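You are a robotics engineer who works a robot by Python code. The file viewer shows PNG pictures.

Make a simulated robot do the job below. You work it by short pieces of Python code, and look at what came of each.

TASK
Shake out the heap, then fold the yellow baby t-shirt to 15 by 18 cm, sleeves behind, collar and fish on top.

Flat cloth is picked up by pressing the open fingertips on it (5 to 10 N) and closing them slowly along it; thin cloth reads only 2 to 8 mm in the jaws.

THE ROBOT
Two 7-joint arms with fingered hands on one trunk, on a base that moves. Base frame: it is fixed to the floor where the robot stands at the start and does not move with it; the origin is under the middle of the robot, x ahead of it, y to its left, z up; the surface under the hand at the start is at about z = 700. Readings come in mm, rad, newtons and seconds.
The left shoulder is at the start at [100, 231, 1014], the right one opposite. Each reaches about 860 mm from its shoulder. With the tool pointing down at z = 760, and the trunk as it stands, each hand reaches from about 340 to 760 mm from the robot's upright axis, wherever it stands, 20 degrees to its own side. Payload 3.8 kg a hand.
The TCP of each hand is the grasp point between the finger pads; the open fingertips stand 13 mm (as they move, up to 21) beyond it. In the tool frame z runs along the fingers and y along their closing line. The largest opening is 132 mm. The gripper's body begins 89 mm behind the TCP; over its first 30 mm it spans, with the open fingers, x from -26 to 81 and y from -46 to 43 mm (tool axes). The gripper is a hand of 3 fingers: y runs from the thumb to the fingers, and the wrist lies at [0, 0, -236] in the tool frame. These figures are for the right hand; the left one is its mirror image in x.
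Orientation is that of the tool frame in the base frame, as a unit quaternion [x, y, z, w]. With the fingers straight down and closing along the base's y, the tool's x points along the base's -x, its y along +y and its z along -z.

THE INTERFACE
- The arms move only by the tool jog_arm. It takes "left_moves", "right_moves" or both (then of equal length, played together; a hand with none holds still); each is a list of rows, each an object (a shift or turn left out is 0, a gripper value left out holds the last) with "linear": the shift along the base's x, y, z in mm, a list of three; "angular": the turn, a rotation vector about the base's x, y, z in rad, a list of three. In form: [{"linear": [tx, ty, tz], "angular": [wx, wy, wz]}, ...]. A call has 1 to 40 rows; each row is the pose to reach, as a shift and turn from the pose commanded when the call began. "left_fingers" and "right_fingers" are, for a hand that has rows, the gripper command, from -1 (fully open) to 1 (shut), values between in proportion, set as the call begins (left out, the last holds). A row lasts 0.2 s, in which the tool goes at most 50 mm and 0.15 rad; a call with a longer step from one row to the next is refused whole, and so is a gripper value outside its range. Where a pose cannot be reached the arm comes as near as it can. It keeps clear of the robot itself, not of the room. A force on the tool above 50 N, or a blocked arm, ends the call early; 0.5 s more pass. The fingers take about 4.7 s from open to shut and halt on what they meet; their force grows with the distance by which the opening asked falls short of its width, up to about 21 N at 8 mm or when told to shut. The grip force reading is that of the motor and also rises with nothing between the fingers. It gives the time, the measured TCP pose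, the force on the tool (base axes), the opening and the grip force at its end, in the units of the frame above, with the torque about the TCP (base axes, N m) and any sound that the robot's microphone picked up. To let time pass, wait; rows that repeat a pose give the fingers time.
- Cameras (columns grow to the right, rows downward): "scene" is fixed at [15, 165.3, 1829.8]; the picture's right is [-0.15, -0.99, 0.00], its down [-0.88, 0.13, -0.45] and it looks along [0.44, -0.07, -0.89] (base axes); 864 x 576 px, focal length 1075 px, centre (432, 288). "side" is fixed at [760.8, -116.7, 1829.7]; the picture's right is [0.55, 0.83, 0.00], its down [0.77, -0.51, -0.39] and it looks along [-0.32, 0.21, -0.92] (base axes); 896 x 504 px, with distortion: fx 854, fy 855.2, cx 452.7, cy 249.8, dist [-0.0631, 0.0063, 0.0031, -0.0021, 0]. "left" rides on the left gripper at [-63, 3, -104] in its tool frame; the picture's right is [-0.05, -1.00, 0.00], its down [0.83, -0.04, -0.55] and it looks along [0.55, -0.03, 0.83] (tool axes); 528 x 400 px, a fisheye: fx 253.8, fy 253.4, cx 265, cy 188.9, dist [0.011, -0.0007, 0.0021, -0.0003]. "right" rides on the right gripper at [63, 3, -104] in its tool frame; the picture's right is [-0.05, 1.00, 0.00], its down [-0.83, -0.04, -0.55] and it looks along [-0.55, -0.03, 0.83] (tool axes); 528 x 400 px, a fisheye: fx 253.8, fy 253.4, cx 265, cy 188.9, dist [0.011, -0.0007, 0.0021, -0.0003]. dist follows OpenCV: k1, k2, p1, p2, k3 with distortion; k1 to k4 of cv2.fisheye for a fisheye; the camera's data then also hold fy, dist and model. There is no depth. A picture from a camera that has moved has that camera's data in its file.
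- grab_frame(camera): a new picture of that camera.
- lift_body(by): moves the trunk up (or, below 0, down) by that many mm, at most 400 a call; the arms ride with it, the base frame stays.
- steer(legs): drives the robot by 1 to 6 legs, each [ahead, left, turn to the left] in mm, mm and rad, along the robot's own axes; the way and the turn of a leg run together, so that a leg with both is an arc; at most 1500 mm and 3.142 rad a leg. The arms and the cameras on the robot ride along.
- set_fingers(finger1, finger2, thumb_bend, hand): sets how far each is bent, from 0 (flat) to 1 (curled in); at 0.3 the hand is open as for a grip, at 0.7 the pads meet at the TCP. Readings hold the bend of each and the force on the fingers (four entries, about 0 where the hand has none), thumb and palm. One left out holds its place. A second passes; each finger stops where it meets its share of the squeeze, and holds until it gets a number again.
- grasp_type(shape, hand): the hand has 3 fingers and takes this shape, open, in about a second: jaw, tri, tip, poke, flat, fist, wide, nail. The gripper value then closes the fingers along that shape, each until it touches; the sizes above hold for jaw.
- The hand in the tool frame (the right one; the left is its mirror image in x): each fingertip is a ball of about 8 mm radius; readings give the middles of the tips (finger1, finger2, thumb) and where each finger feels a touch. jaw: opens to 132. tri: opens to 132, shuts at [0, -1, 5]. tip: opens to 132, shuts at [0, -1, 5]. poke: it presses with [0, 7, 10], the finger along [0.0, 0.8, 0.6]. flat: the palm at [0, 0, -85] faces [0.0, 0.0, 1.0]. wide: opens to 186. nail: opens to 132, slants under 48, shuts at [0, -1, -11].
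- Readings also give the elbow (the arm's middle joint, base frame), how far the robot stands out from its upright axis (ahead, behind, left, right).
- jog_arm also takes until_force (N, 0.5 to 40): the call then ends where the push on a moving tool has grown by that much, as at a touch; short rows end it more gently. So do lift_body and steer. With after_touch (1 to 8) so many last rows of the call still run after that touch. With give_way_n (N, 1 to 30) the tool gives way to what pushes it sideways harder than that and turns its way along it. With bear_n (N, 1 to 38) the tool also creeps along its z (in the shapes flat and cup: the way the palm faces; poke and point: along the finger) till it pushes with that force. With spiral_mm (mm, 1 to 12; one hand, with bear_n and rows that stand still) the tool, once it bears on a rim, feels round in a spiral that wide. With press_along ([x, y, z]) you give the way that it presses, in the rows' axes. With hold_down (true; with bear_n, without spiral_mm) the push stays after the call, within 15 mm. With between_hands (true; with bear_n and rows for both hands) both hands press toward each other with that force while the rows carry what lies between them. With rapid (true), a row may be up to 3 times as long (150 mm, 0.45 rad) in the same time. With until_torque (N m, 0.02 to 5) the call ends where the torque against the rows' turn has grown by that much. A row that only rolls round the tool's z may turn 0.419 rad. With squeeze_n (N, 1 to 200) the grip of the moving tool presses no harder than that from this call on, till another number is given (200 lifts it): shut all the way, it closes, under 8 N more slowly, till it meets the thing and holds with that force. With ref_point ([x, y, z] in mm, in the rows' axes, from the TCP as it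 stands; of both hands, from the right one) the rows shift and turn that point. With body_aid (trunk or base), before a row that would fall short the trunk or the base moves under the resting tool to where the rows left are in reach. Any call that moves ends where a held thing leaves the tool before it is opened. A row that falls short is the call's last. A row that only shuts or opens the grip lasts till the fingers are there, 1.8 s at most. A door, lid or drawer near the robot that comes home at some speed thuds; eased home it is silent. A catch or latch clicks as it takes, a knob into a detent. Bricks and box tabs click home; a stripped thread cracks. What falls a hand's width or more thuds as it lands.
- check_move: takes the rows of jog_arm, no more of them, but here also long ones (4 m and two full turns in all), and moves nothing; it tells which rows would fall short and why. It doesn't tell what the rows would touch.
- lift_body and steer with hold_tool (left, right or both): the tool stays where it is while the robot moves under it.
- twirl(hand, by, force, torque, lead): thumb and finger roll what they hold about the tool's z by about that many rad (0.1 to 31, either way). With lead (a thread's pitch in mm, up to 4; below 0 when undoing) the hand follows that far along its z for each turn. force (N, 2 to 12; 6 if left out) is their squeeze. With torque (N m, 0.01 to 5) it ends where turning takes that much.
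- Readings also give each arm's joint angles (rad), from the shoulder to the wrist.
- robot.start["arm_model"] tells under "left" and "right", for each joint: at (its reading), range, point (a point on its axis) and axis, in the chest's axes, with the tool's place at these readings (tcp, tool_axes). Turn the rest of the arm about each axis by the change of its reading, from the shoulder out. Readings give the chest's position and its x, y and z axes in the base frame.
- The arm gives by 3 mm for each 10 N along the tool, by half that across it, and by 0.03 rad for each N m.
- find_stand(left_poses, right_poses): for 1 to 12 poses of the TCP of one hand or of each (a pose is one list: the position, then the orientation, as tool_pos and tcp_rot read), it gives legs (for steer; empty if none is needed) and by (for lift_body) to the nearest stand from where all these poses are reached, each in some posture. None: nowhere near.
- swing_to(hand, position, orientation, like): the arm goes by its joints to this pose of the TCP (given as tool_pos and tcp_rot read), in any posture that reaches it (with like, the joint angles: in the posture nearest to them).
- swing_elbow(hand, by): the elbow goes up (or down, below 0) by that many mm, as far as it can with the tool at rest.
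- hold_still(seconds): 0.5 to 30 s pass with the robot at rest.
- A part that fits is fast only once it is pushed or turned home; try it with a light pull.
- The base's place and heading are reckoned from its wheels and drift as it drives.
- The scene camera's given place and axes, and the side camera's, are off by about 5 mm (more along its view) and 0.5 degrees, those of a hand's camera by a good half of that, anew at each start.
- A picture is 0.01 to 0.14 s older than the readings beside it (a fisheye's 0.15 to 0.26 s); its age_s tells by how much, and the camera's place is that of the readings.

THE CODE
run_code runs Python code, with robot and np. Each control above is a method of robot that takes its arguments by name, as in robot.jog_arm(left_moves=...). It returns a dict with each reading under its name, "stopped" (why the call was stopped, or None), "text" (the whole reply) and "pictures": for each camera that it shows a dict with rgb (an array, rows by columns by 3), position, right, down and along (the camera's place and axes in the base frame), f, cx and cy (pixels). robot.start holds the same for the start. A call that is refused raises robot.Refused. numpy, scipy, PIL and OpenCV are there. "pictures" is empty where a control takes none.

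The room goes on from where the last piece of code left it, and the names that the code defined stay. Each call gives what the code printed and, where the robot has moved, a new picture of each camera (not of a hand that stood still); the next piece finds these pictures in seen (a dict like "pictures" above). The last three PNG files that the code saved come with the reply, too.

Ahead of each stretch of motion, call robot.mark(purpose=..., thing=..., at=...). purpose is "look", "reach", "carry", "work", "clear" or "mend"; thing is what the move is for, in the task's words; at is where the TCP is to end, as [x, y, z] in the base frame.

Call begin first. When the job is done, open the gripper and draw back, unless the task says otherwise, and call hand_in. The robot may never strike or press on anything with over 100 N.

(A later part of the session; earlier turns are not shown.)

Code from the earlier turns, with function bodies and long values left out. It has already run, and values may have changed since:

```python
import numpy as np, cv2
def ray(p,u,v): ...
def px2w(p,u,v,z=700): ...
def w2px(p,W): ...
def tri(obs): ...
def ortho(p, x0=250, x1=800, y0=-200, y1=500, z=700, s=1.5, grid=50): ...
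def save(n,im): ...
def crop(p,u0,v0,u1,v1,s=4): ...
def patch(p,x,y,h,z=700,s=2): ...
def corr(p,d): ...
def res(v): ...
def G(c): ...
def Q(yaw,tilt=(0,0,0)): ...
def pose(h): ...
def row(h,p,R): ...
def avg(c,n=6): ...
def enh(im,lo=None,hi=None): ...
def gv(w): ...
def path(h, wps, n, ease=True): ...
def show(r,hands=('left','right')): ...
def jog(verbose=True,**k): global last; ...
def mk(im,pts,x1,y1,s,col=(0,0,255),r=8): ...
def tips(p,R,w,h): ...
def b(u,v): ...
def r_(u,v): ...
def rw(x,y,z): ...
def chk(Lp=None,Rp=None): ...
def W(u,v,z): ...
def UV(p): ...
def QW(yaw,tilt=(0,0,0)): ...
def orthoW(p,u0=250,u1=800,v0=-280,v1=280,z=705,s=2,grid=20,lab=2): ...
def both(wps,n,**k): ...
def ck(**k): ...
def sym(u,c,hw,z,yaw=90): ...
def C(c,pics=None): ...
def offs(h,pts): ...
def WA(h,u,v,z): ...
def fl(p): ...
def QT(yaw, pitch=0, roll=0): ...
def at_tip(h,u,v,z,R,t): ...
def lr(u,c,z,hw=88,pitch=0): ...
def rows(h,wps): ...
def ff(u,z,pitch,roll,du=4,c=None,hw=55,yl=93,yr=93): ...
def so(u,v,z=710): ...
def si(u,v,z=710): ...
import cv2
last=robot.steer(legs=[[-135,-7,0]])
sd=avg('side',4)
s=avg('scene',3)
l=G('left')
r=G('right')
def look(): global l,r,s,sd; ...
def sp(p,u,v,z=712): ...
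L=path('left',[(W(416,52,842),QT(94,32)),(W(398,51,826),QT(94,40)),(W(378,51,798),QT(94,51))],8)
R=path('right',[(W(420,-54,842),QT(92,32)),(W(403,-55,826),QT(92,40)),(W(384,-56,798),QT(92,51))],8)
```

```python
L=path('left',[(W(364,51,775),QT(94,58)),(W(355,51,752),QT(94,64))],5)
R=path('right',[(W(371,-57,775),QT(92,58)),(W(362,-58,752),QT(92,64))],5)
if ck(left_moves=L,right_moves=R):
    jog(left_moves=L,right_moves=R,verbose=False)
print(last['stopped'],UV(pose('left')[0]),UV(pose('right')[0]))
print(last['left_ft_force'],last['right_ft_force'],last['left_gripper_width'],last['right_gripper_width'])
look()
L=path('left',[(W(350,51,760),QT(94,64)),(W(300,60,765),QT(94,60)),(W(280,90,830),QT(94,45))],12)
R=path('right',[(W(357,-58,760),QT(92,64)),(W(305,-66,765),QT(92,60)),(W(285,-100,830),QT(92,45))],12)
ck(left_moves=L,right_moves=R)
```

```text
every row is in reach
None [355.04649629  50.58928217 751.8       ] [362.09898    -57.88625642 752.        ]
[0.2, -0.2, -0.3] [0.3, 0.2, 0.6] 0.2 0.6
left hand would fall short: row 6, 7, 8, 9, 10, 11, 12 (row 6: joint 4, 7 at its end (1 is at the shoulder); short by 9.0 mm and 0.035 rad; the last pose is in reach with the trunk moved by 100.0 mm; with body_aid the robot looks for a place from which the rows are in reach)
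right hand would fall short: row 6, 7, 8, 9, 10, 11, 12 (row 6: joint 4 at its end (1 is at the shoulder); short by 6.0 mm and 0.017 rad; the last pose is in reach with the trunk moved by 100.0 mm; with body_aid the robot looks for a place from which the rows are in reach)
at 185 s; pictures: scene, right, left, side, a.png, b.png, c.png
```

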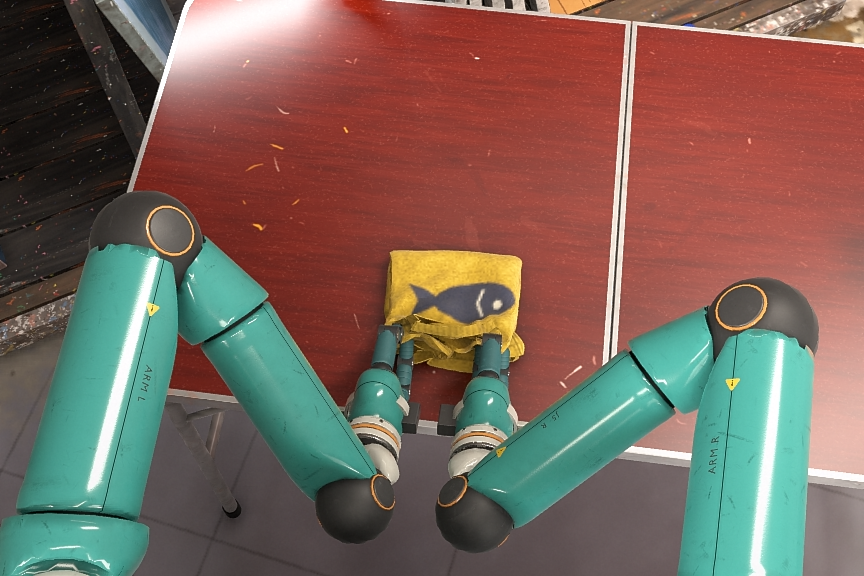

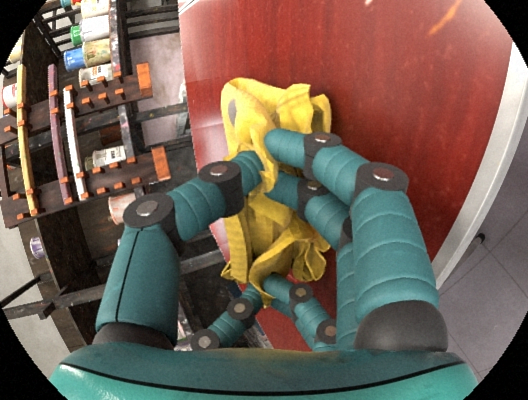

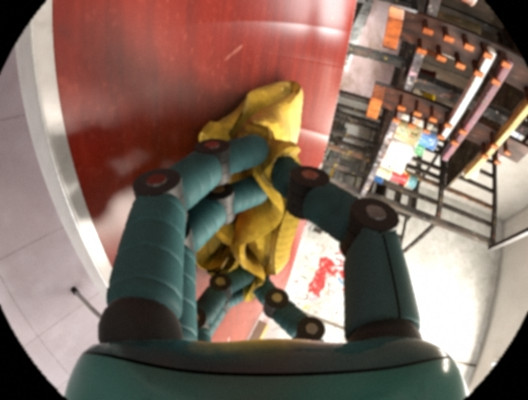

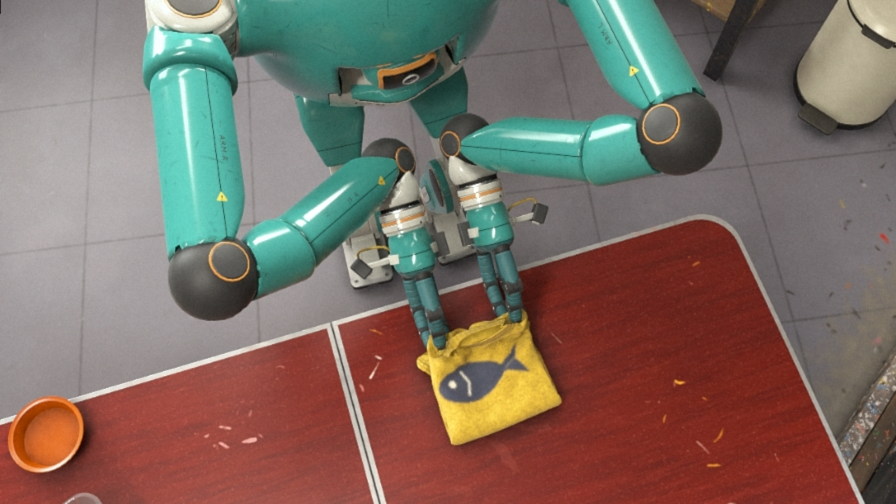

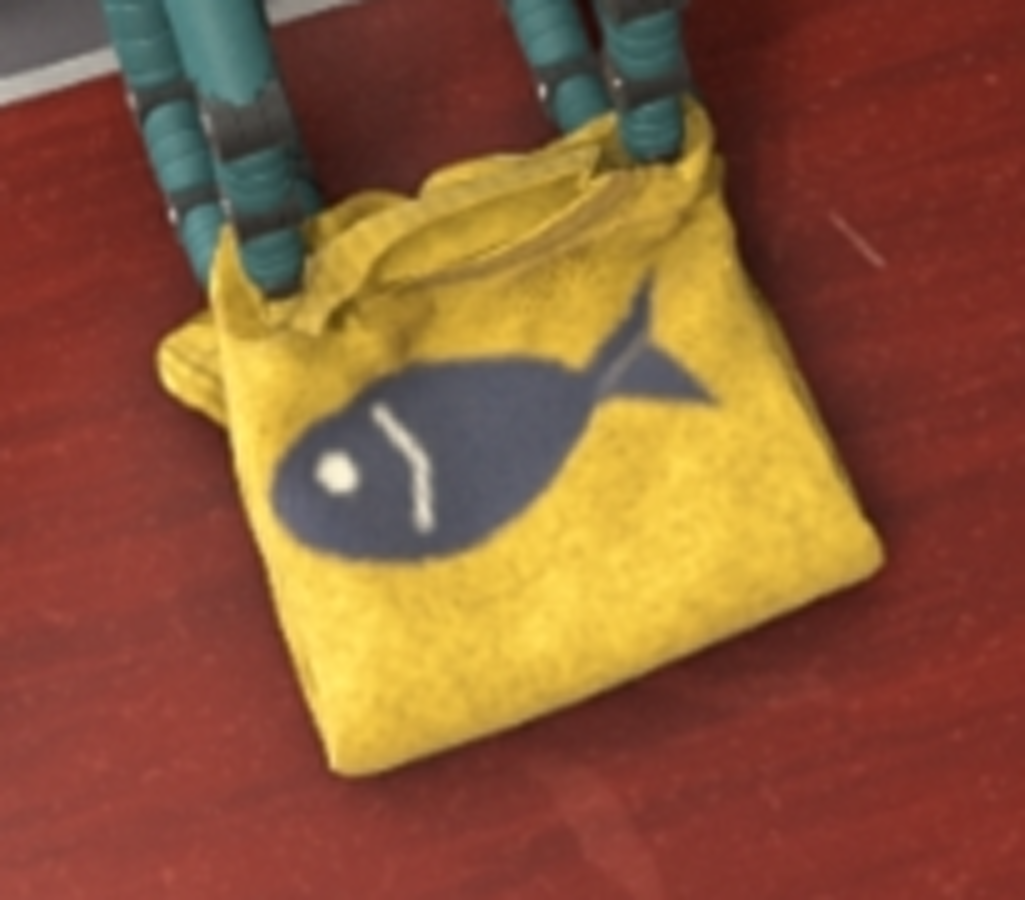

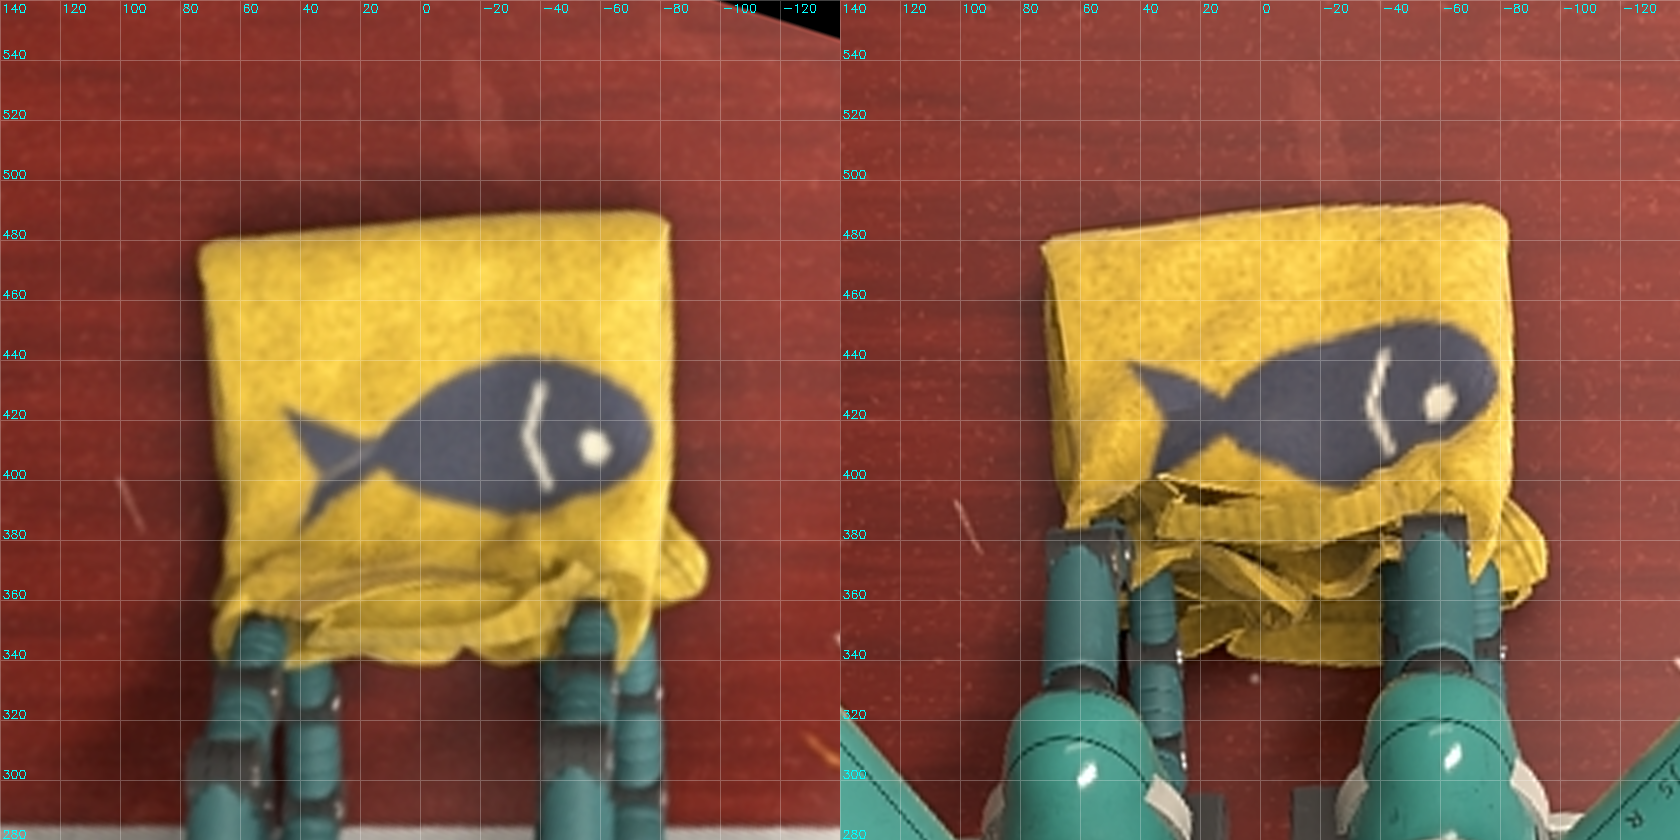

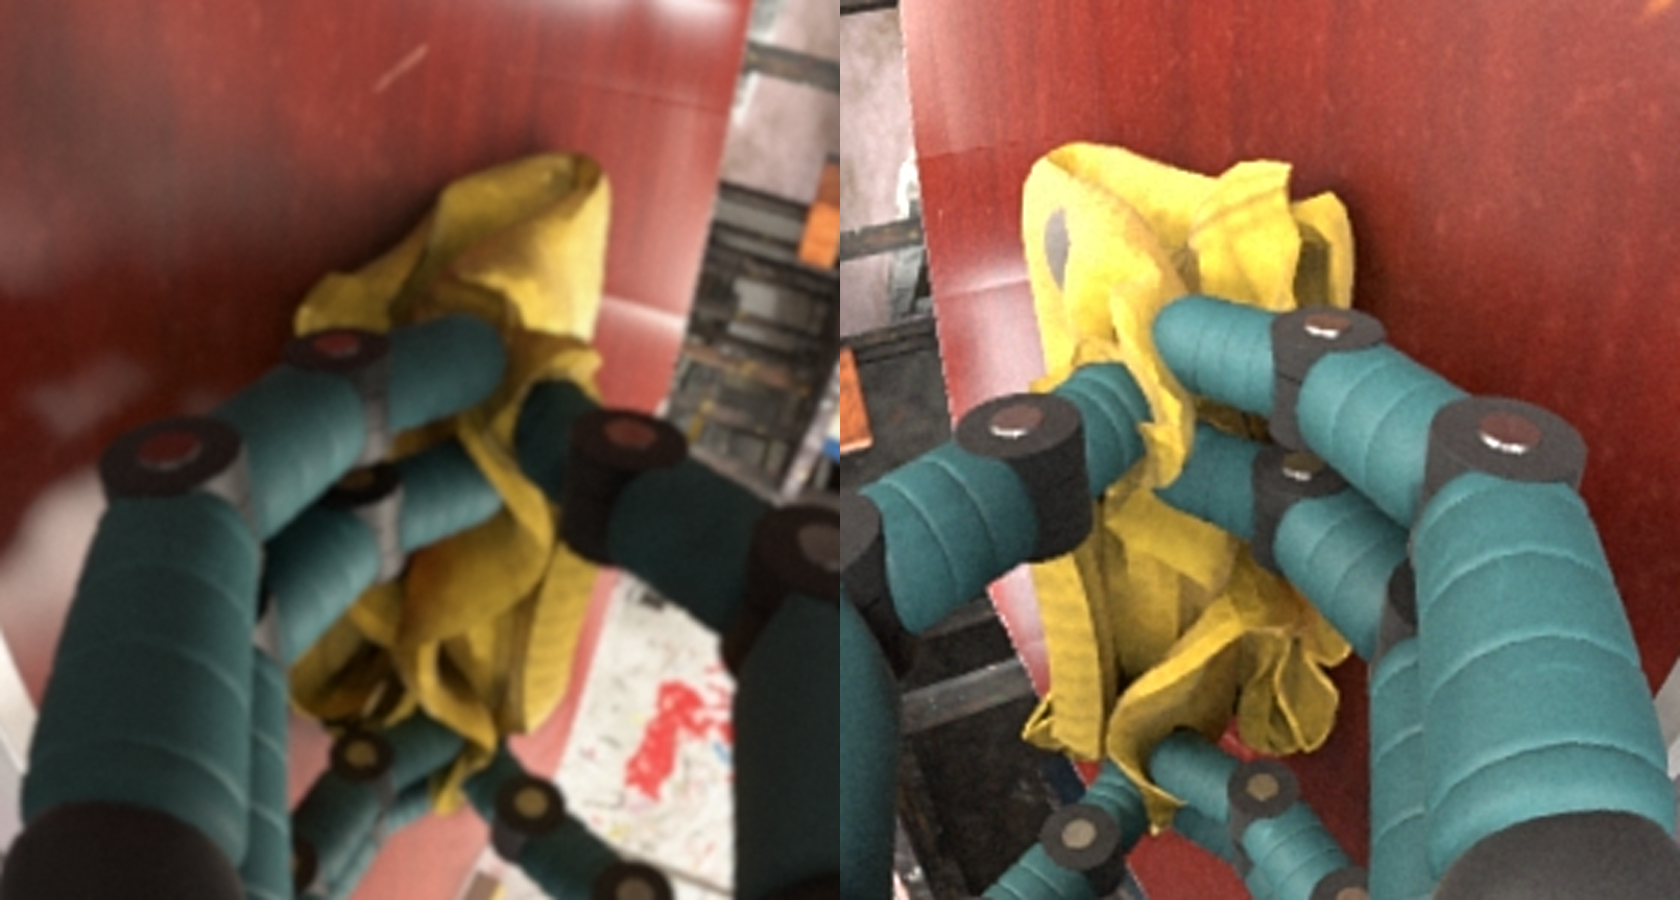

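```python
robot.mark(purpose='clear',thing='let go of the shoulders of the yellow t-shirt',at=[float(x) for x in W(290,51,762)])
L=path('left',[(W(355,51,762),QT(94,64))],8)
R=path('right',[(W(362,-58,762),QT(92,64))],8)
if ck(left_moves=L,right_moves=R):
    jog(left_moves=L,right_moves=R,left_fingers=gv(46),right_fingers=gv(46),verbose=False)
print(last['stopped'],UV(pose('left')[0]),UV(pose('right')[0]))
print(last['left_ft_force'],last['right_ft_force'],last['left_gripper_width'],last['right_gripper_width'])
look()
```

```text
every row is in reach
None [355.47175288  50.91967109 761.8       ] [361.60401557 -57.61237651 762.5       ]
[0.2, 0.1, -0.7] [0.3, -0.3, 0.1] 47.5 47.3
at 188 s; pictures: scene, right, left, side, a.png, b.png, c.png
```

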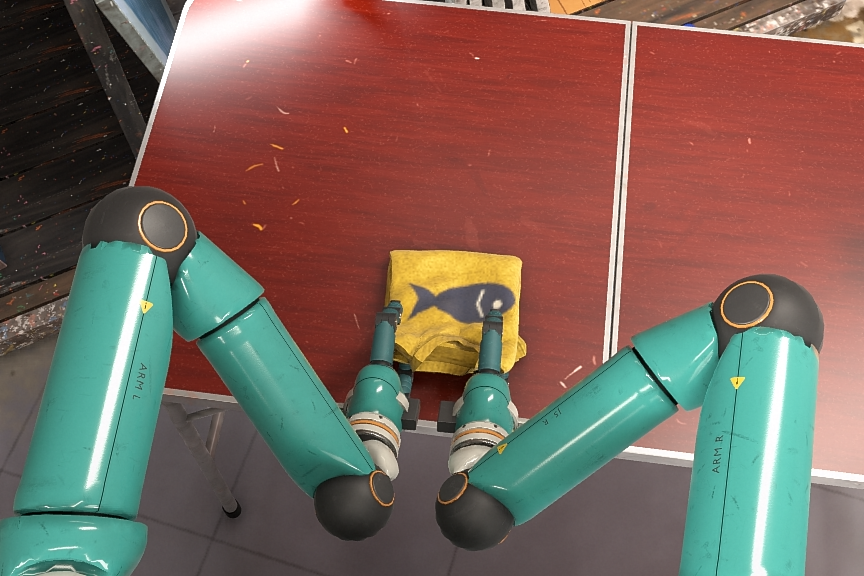

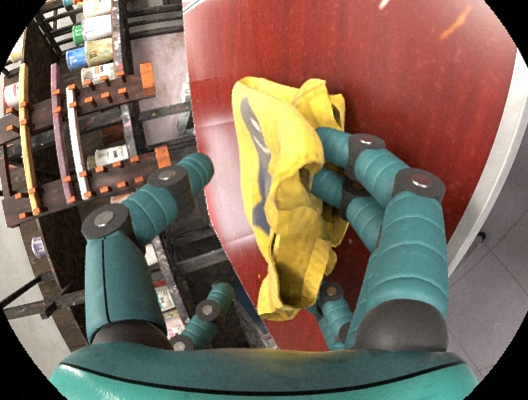

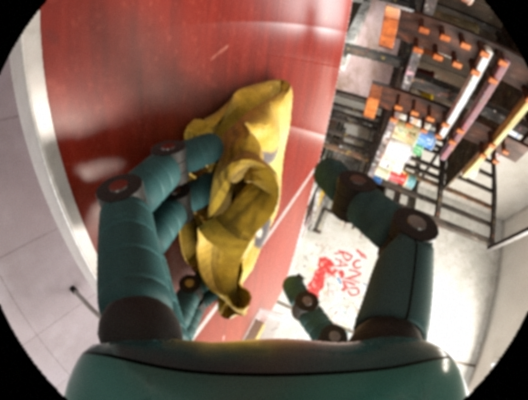

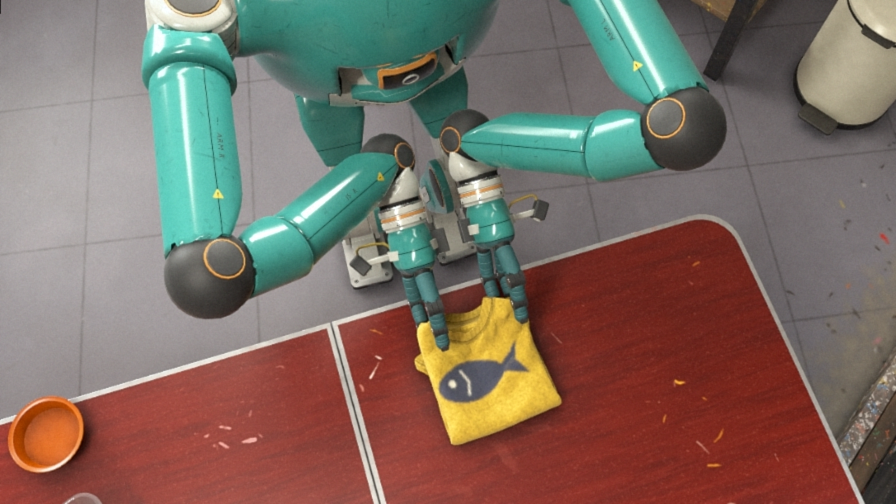

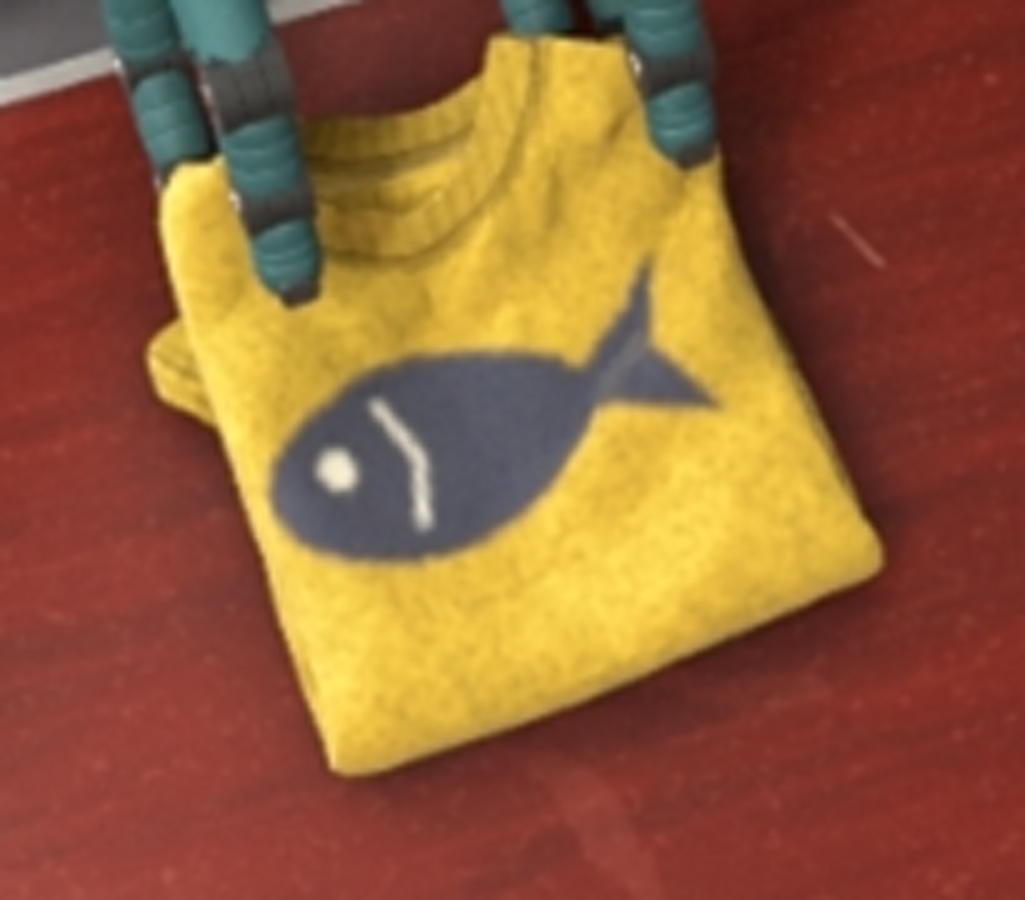

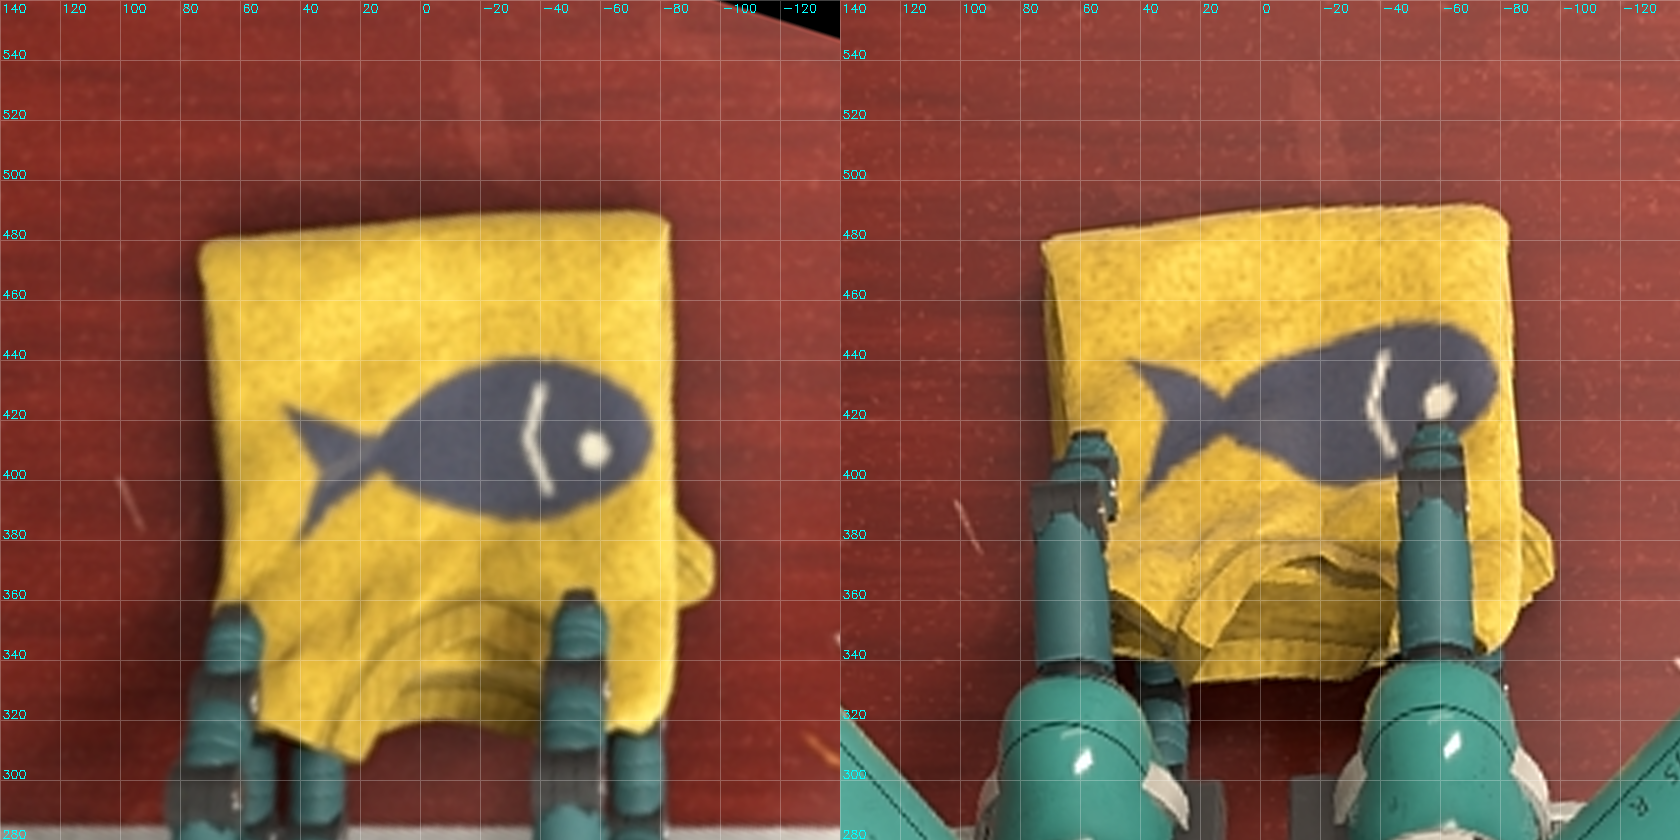

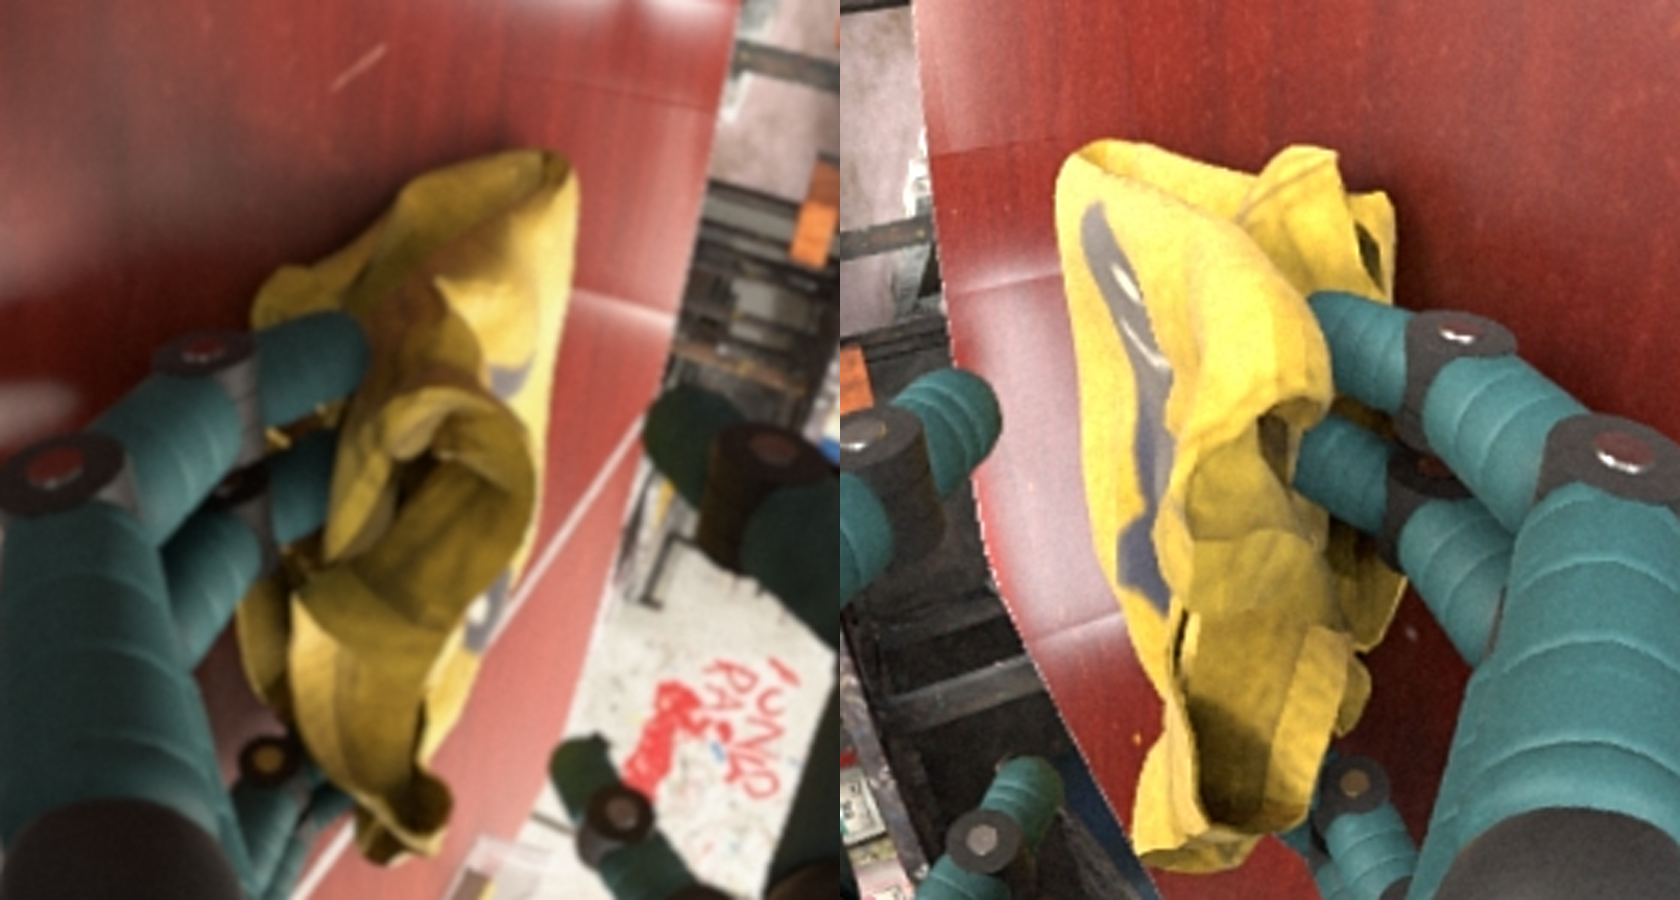

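```python
last=robot.steer(legs=[[-75,0,0]])
print(last['stopped'],last['robot x, y, heading'],UV(pose('left')[0]),UV(pose('right')[0]))
print(last['left_ft_force'],last['right_ft_force'],last['left_gripper_width'],last['right_gripper_width'])
look()
```

```text
None [-53.5, 248.6, -0.272] [280.91693747  48.21052002 762.3       ] [286.33562694 -60.73482318 762.5       ]
[0.1, 0.1, -0.4] [-0.1, -0.2, 0.3] 47.4 47.3
at 189 s; pictures: scene, right, left, side, a.png, b.png, c.png
```

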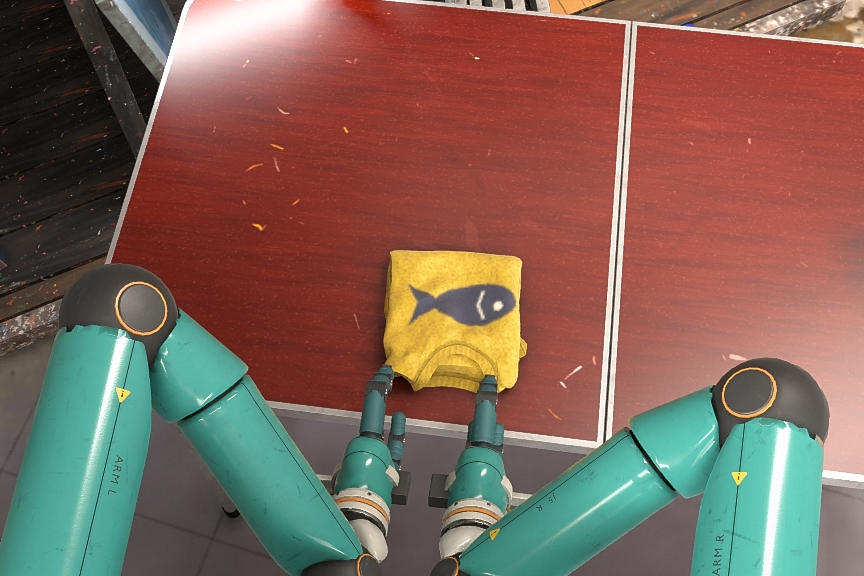

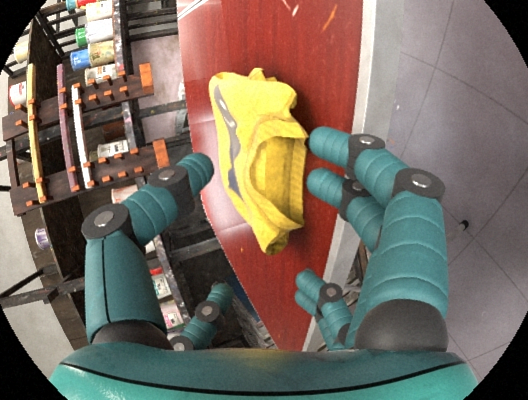

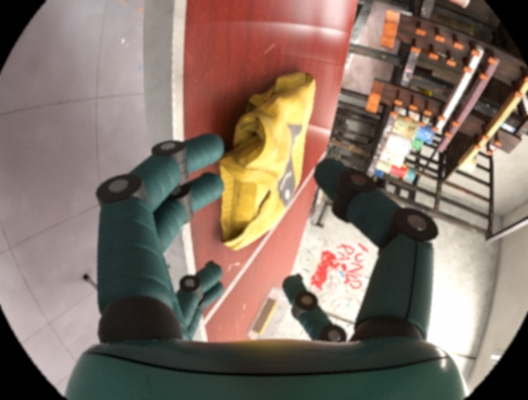

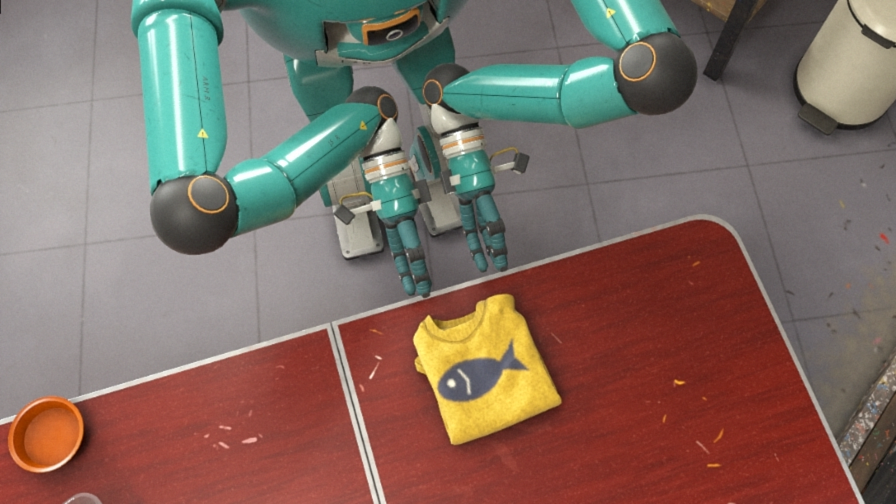

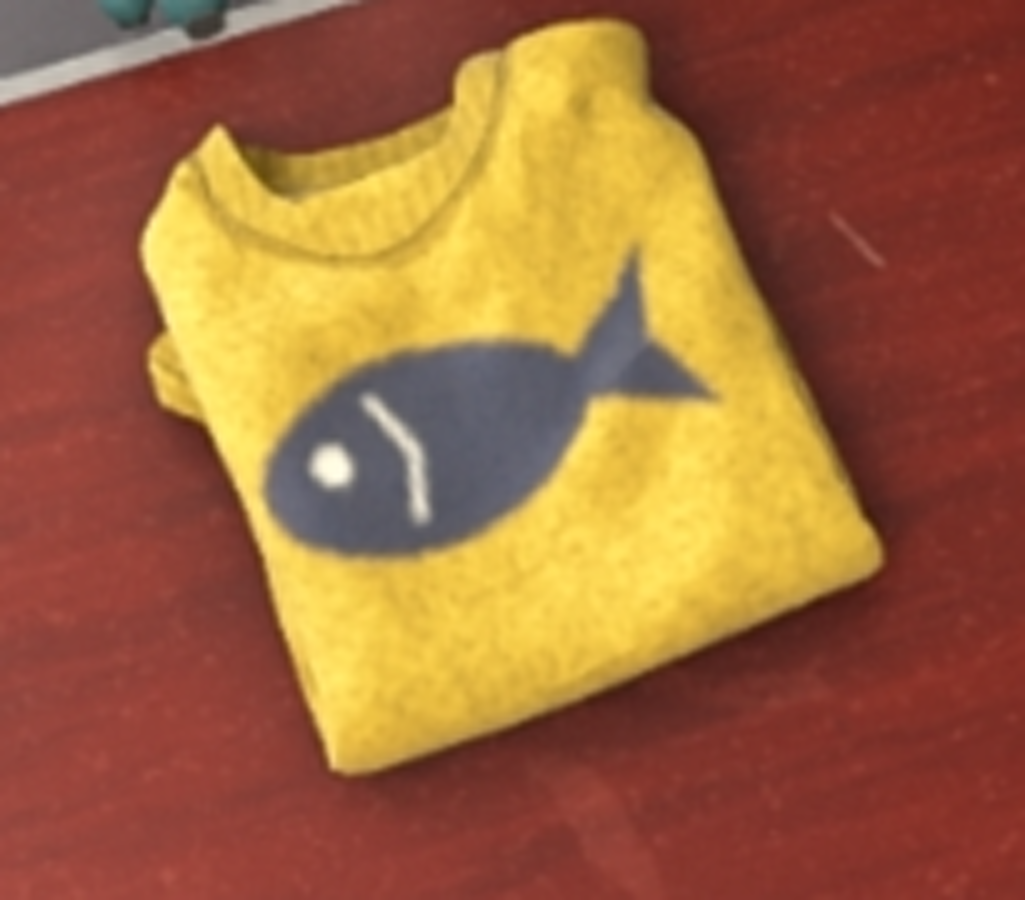

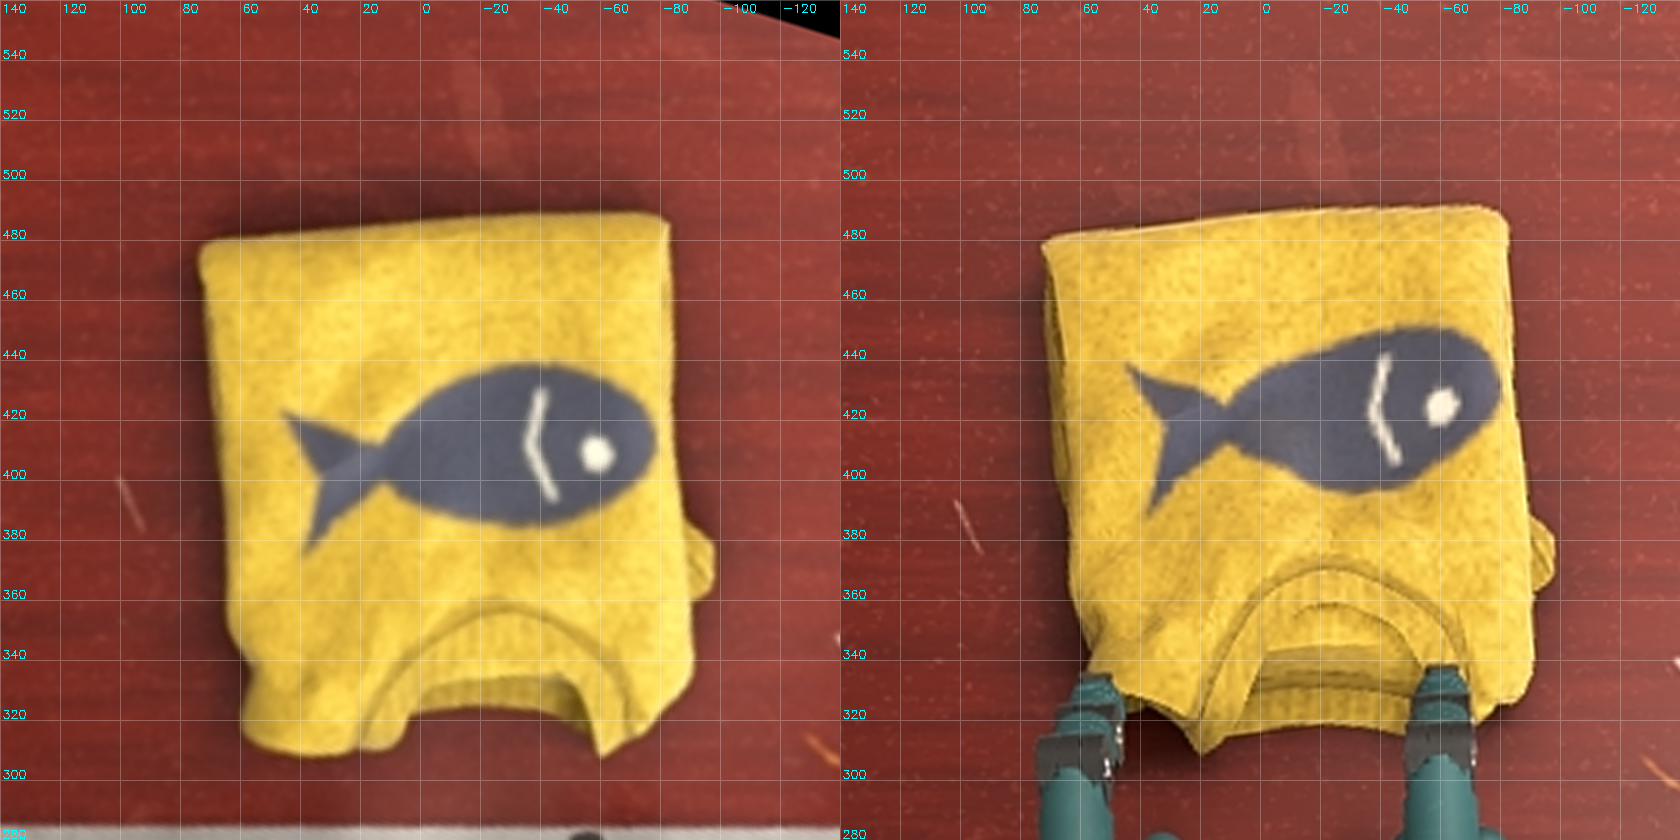

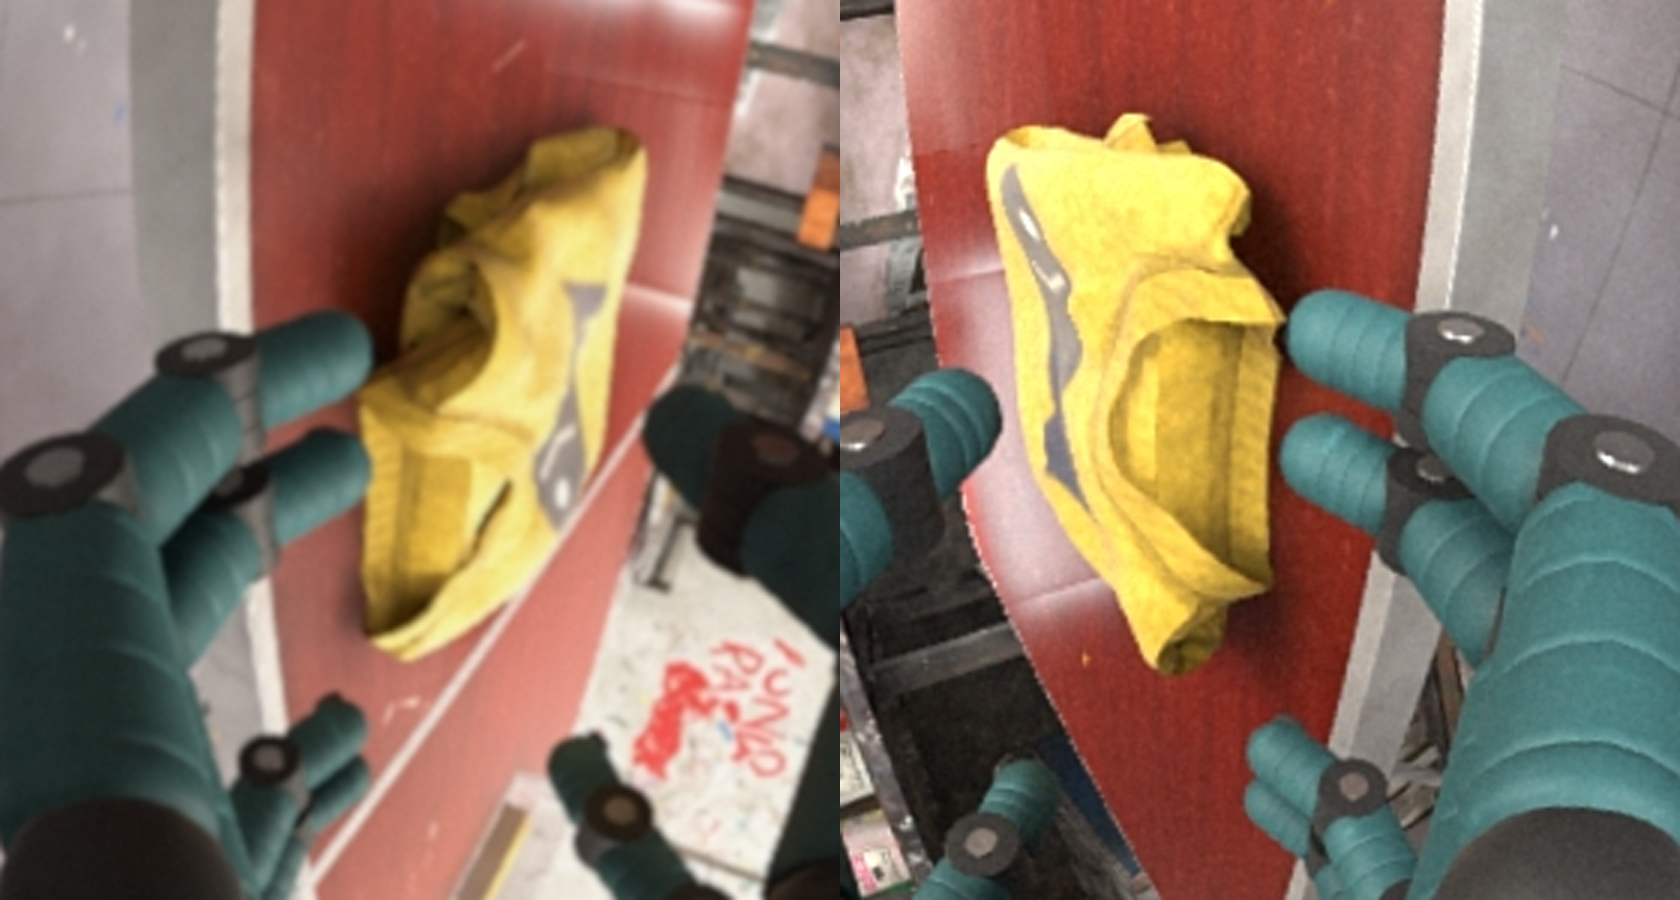

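```python
def ymask(im):
    h=cv2.cvtColor(im,cv2.COLOR_RGB2HSV)
    m=((h[...,0]>=17)&(h[...,0]<=34)&(h[...,1]>110)&(h[...,2]>70)).astype(np.uint8)
    m=cv2.morphologyEx(m,cv2.MORPH_OPEN,np.ones((3,3),np.uint8))
    c=max(cv2.findContours(m,cv2.RETR_EXTERNAL,cv2.CHAIN_APPROX_NONE)[0],key=cv2.contourArea)
    return c
def meas():
  for nm,p in(('side',sd),('scene',s)):
    for z in (712,722):
        im=np.array(orthoW(p,280,560,-140,140,z=z,s=3,grid=1000))[...,:3].copy()
        c=ymask(im); (cx,cy),(w,h),a=cv2.minAreaRect(c)
        print(nm,z,'rect %.0f x %.0f ang %.1f  area %.0f cm2  fill %.2f'%(w/3,h/3,a,cv2.contourArea(c)/900,cv2.contourArea(c)/(w*h)))
meas()
def T(a,b):
    X,e=tri([(sd,*np.ravel(sp(sd,*a))),(s,*np.ravel(sp(s,*b)))]);return UV(X).round(0)
print('eye',T((408.7,-59),(424.5,-60.5)))
print('tail far',T((423,46),(438.5,45)),'tail near',T((374,39),(388.5,37.5)),'tail neck',T((406,12),(418,11)))
print('collar seam',T((360,-26),(371,-24)),'front collar edge',T((335,-26),(359,-23)),'back collar edge',T((325,-22),(318,-22)))
print('hem corner',T((372,-98),(372,-98)),'left shoulder',T((308,35),(328,40)))
save('a.png',crop(s,365,230,545,410,5))
save('c.png',np.hstack([crop(l,190,50,340,270,5),crop(r,180,50,330,270,5)]))
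```

```text
side 712 rect 182 x 164 ang 85.6  area 259 cm2  fill 0.87
side 722 rect 180 x 162 ang 85.6  area 255 cm2  fill 0.87
scene 712 rect 178 x 162 ang 83.3  area 210 cm2  fill 0.73
scene 722 rect 176 x 161 ang 83.4  area 249 cm2  fill 0.88
eye [414. -60. 734.]
tail far [428.  43. 733.] tail near [379.  36. 732.] tail neck [410.  10. 729.]
collar seam [364. -26. 727.] front collar edge [345. -27. 744.] back collar edge [322. -21. 702.]
hem corner [372. -98. 712.] left shoulder [317.  34. 739.]
at 189 s; pictures: a.png, c.png
```

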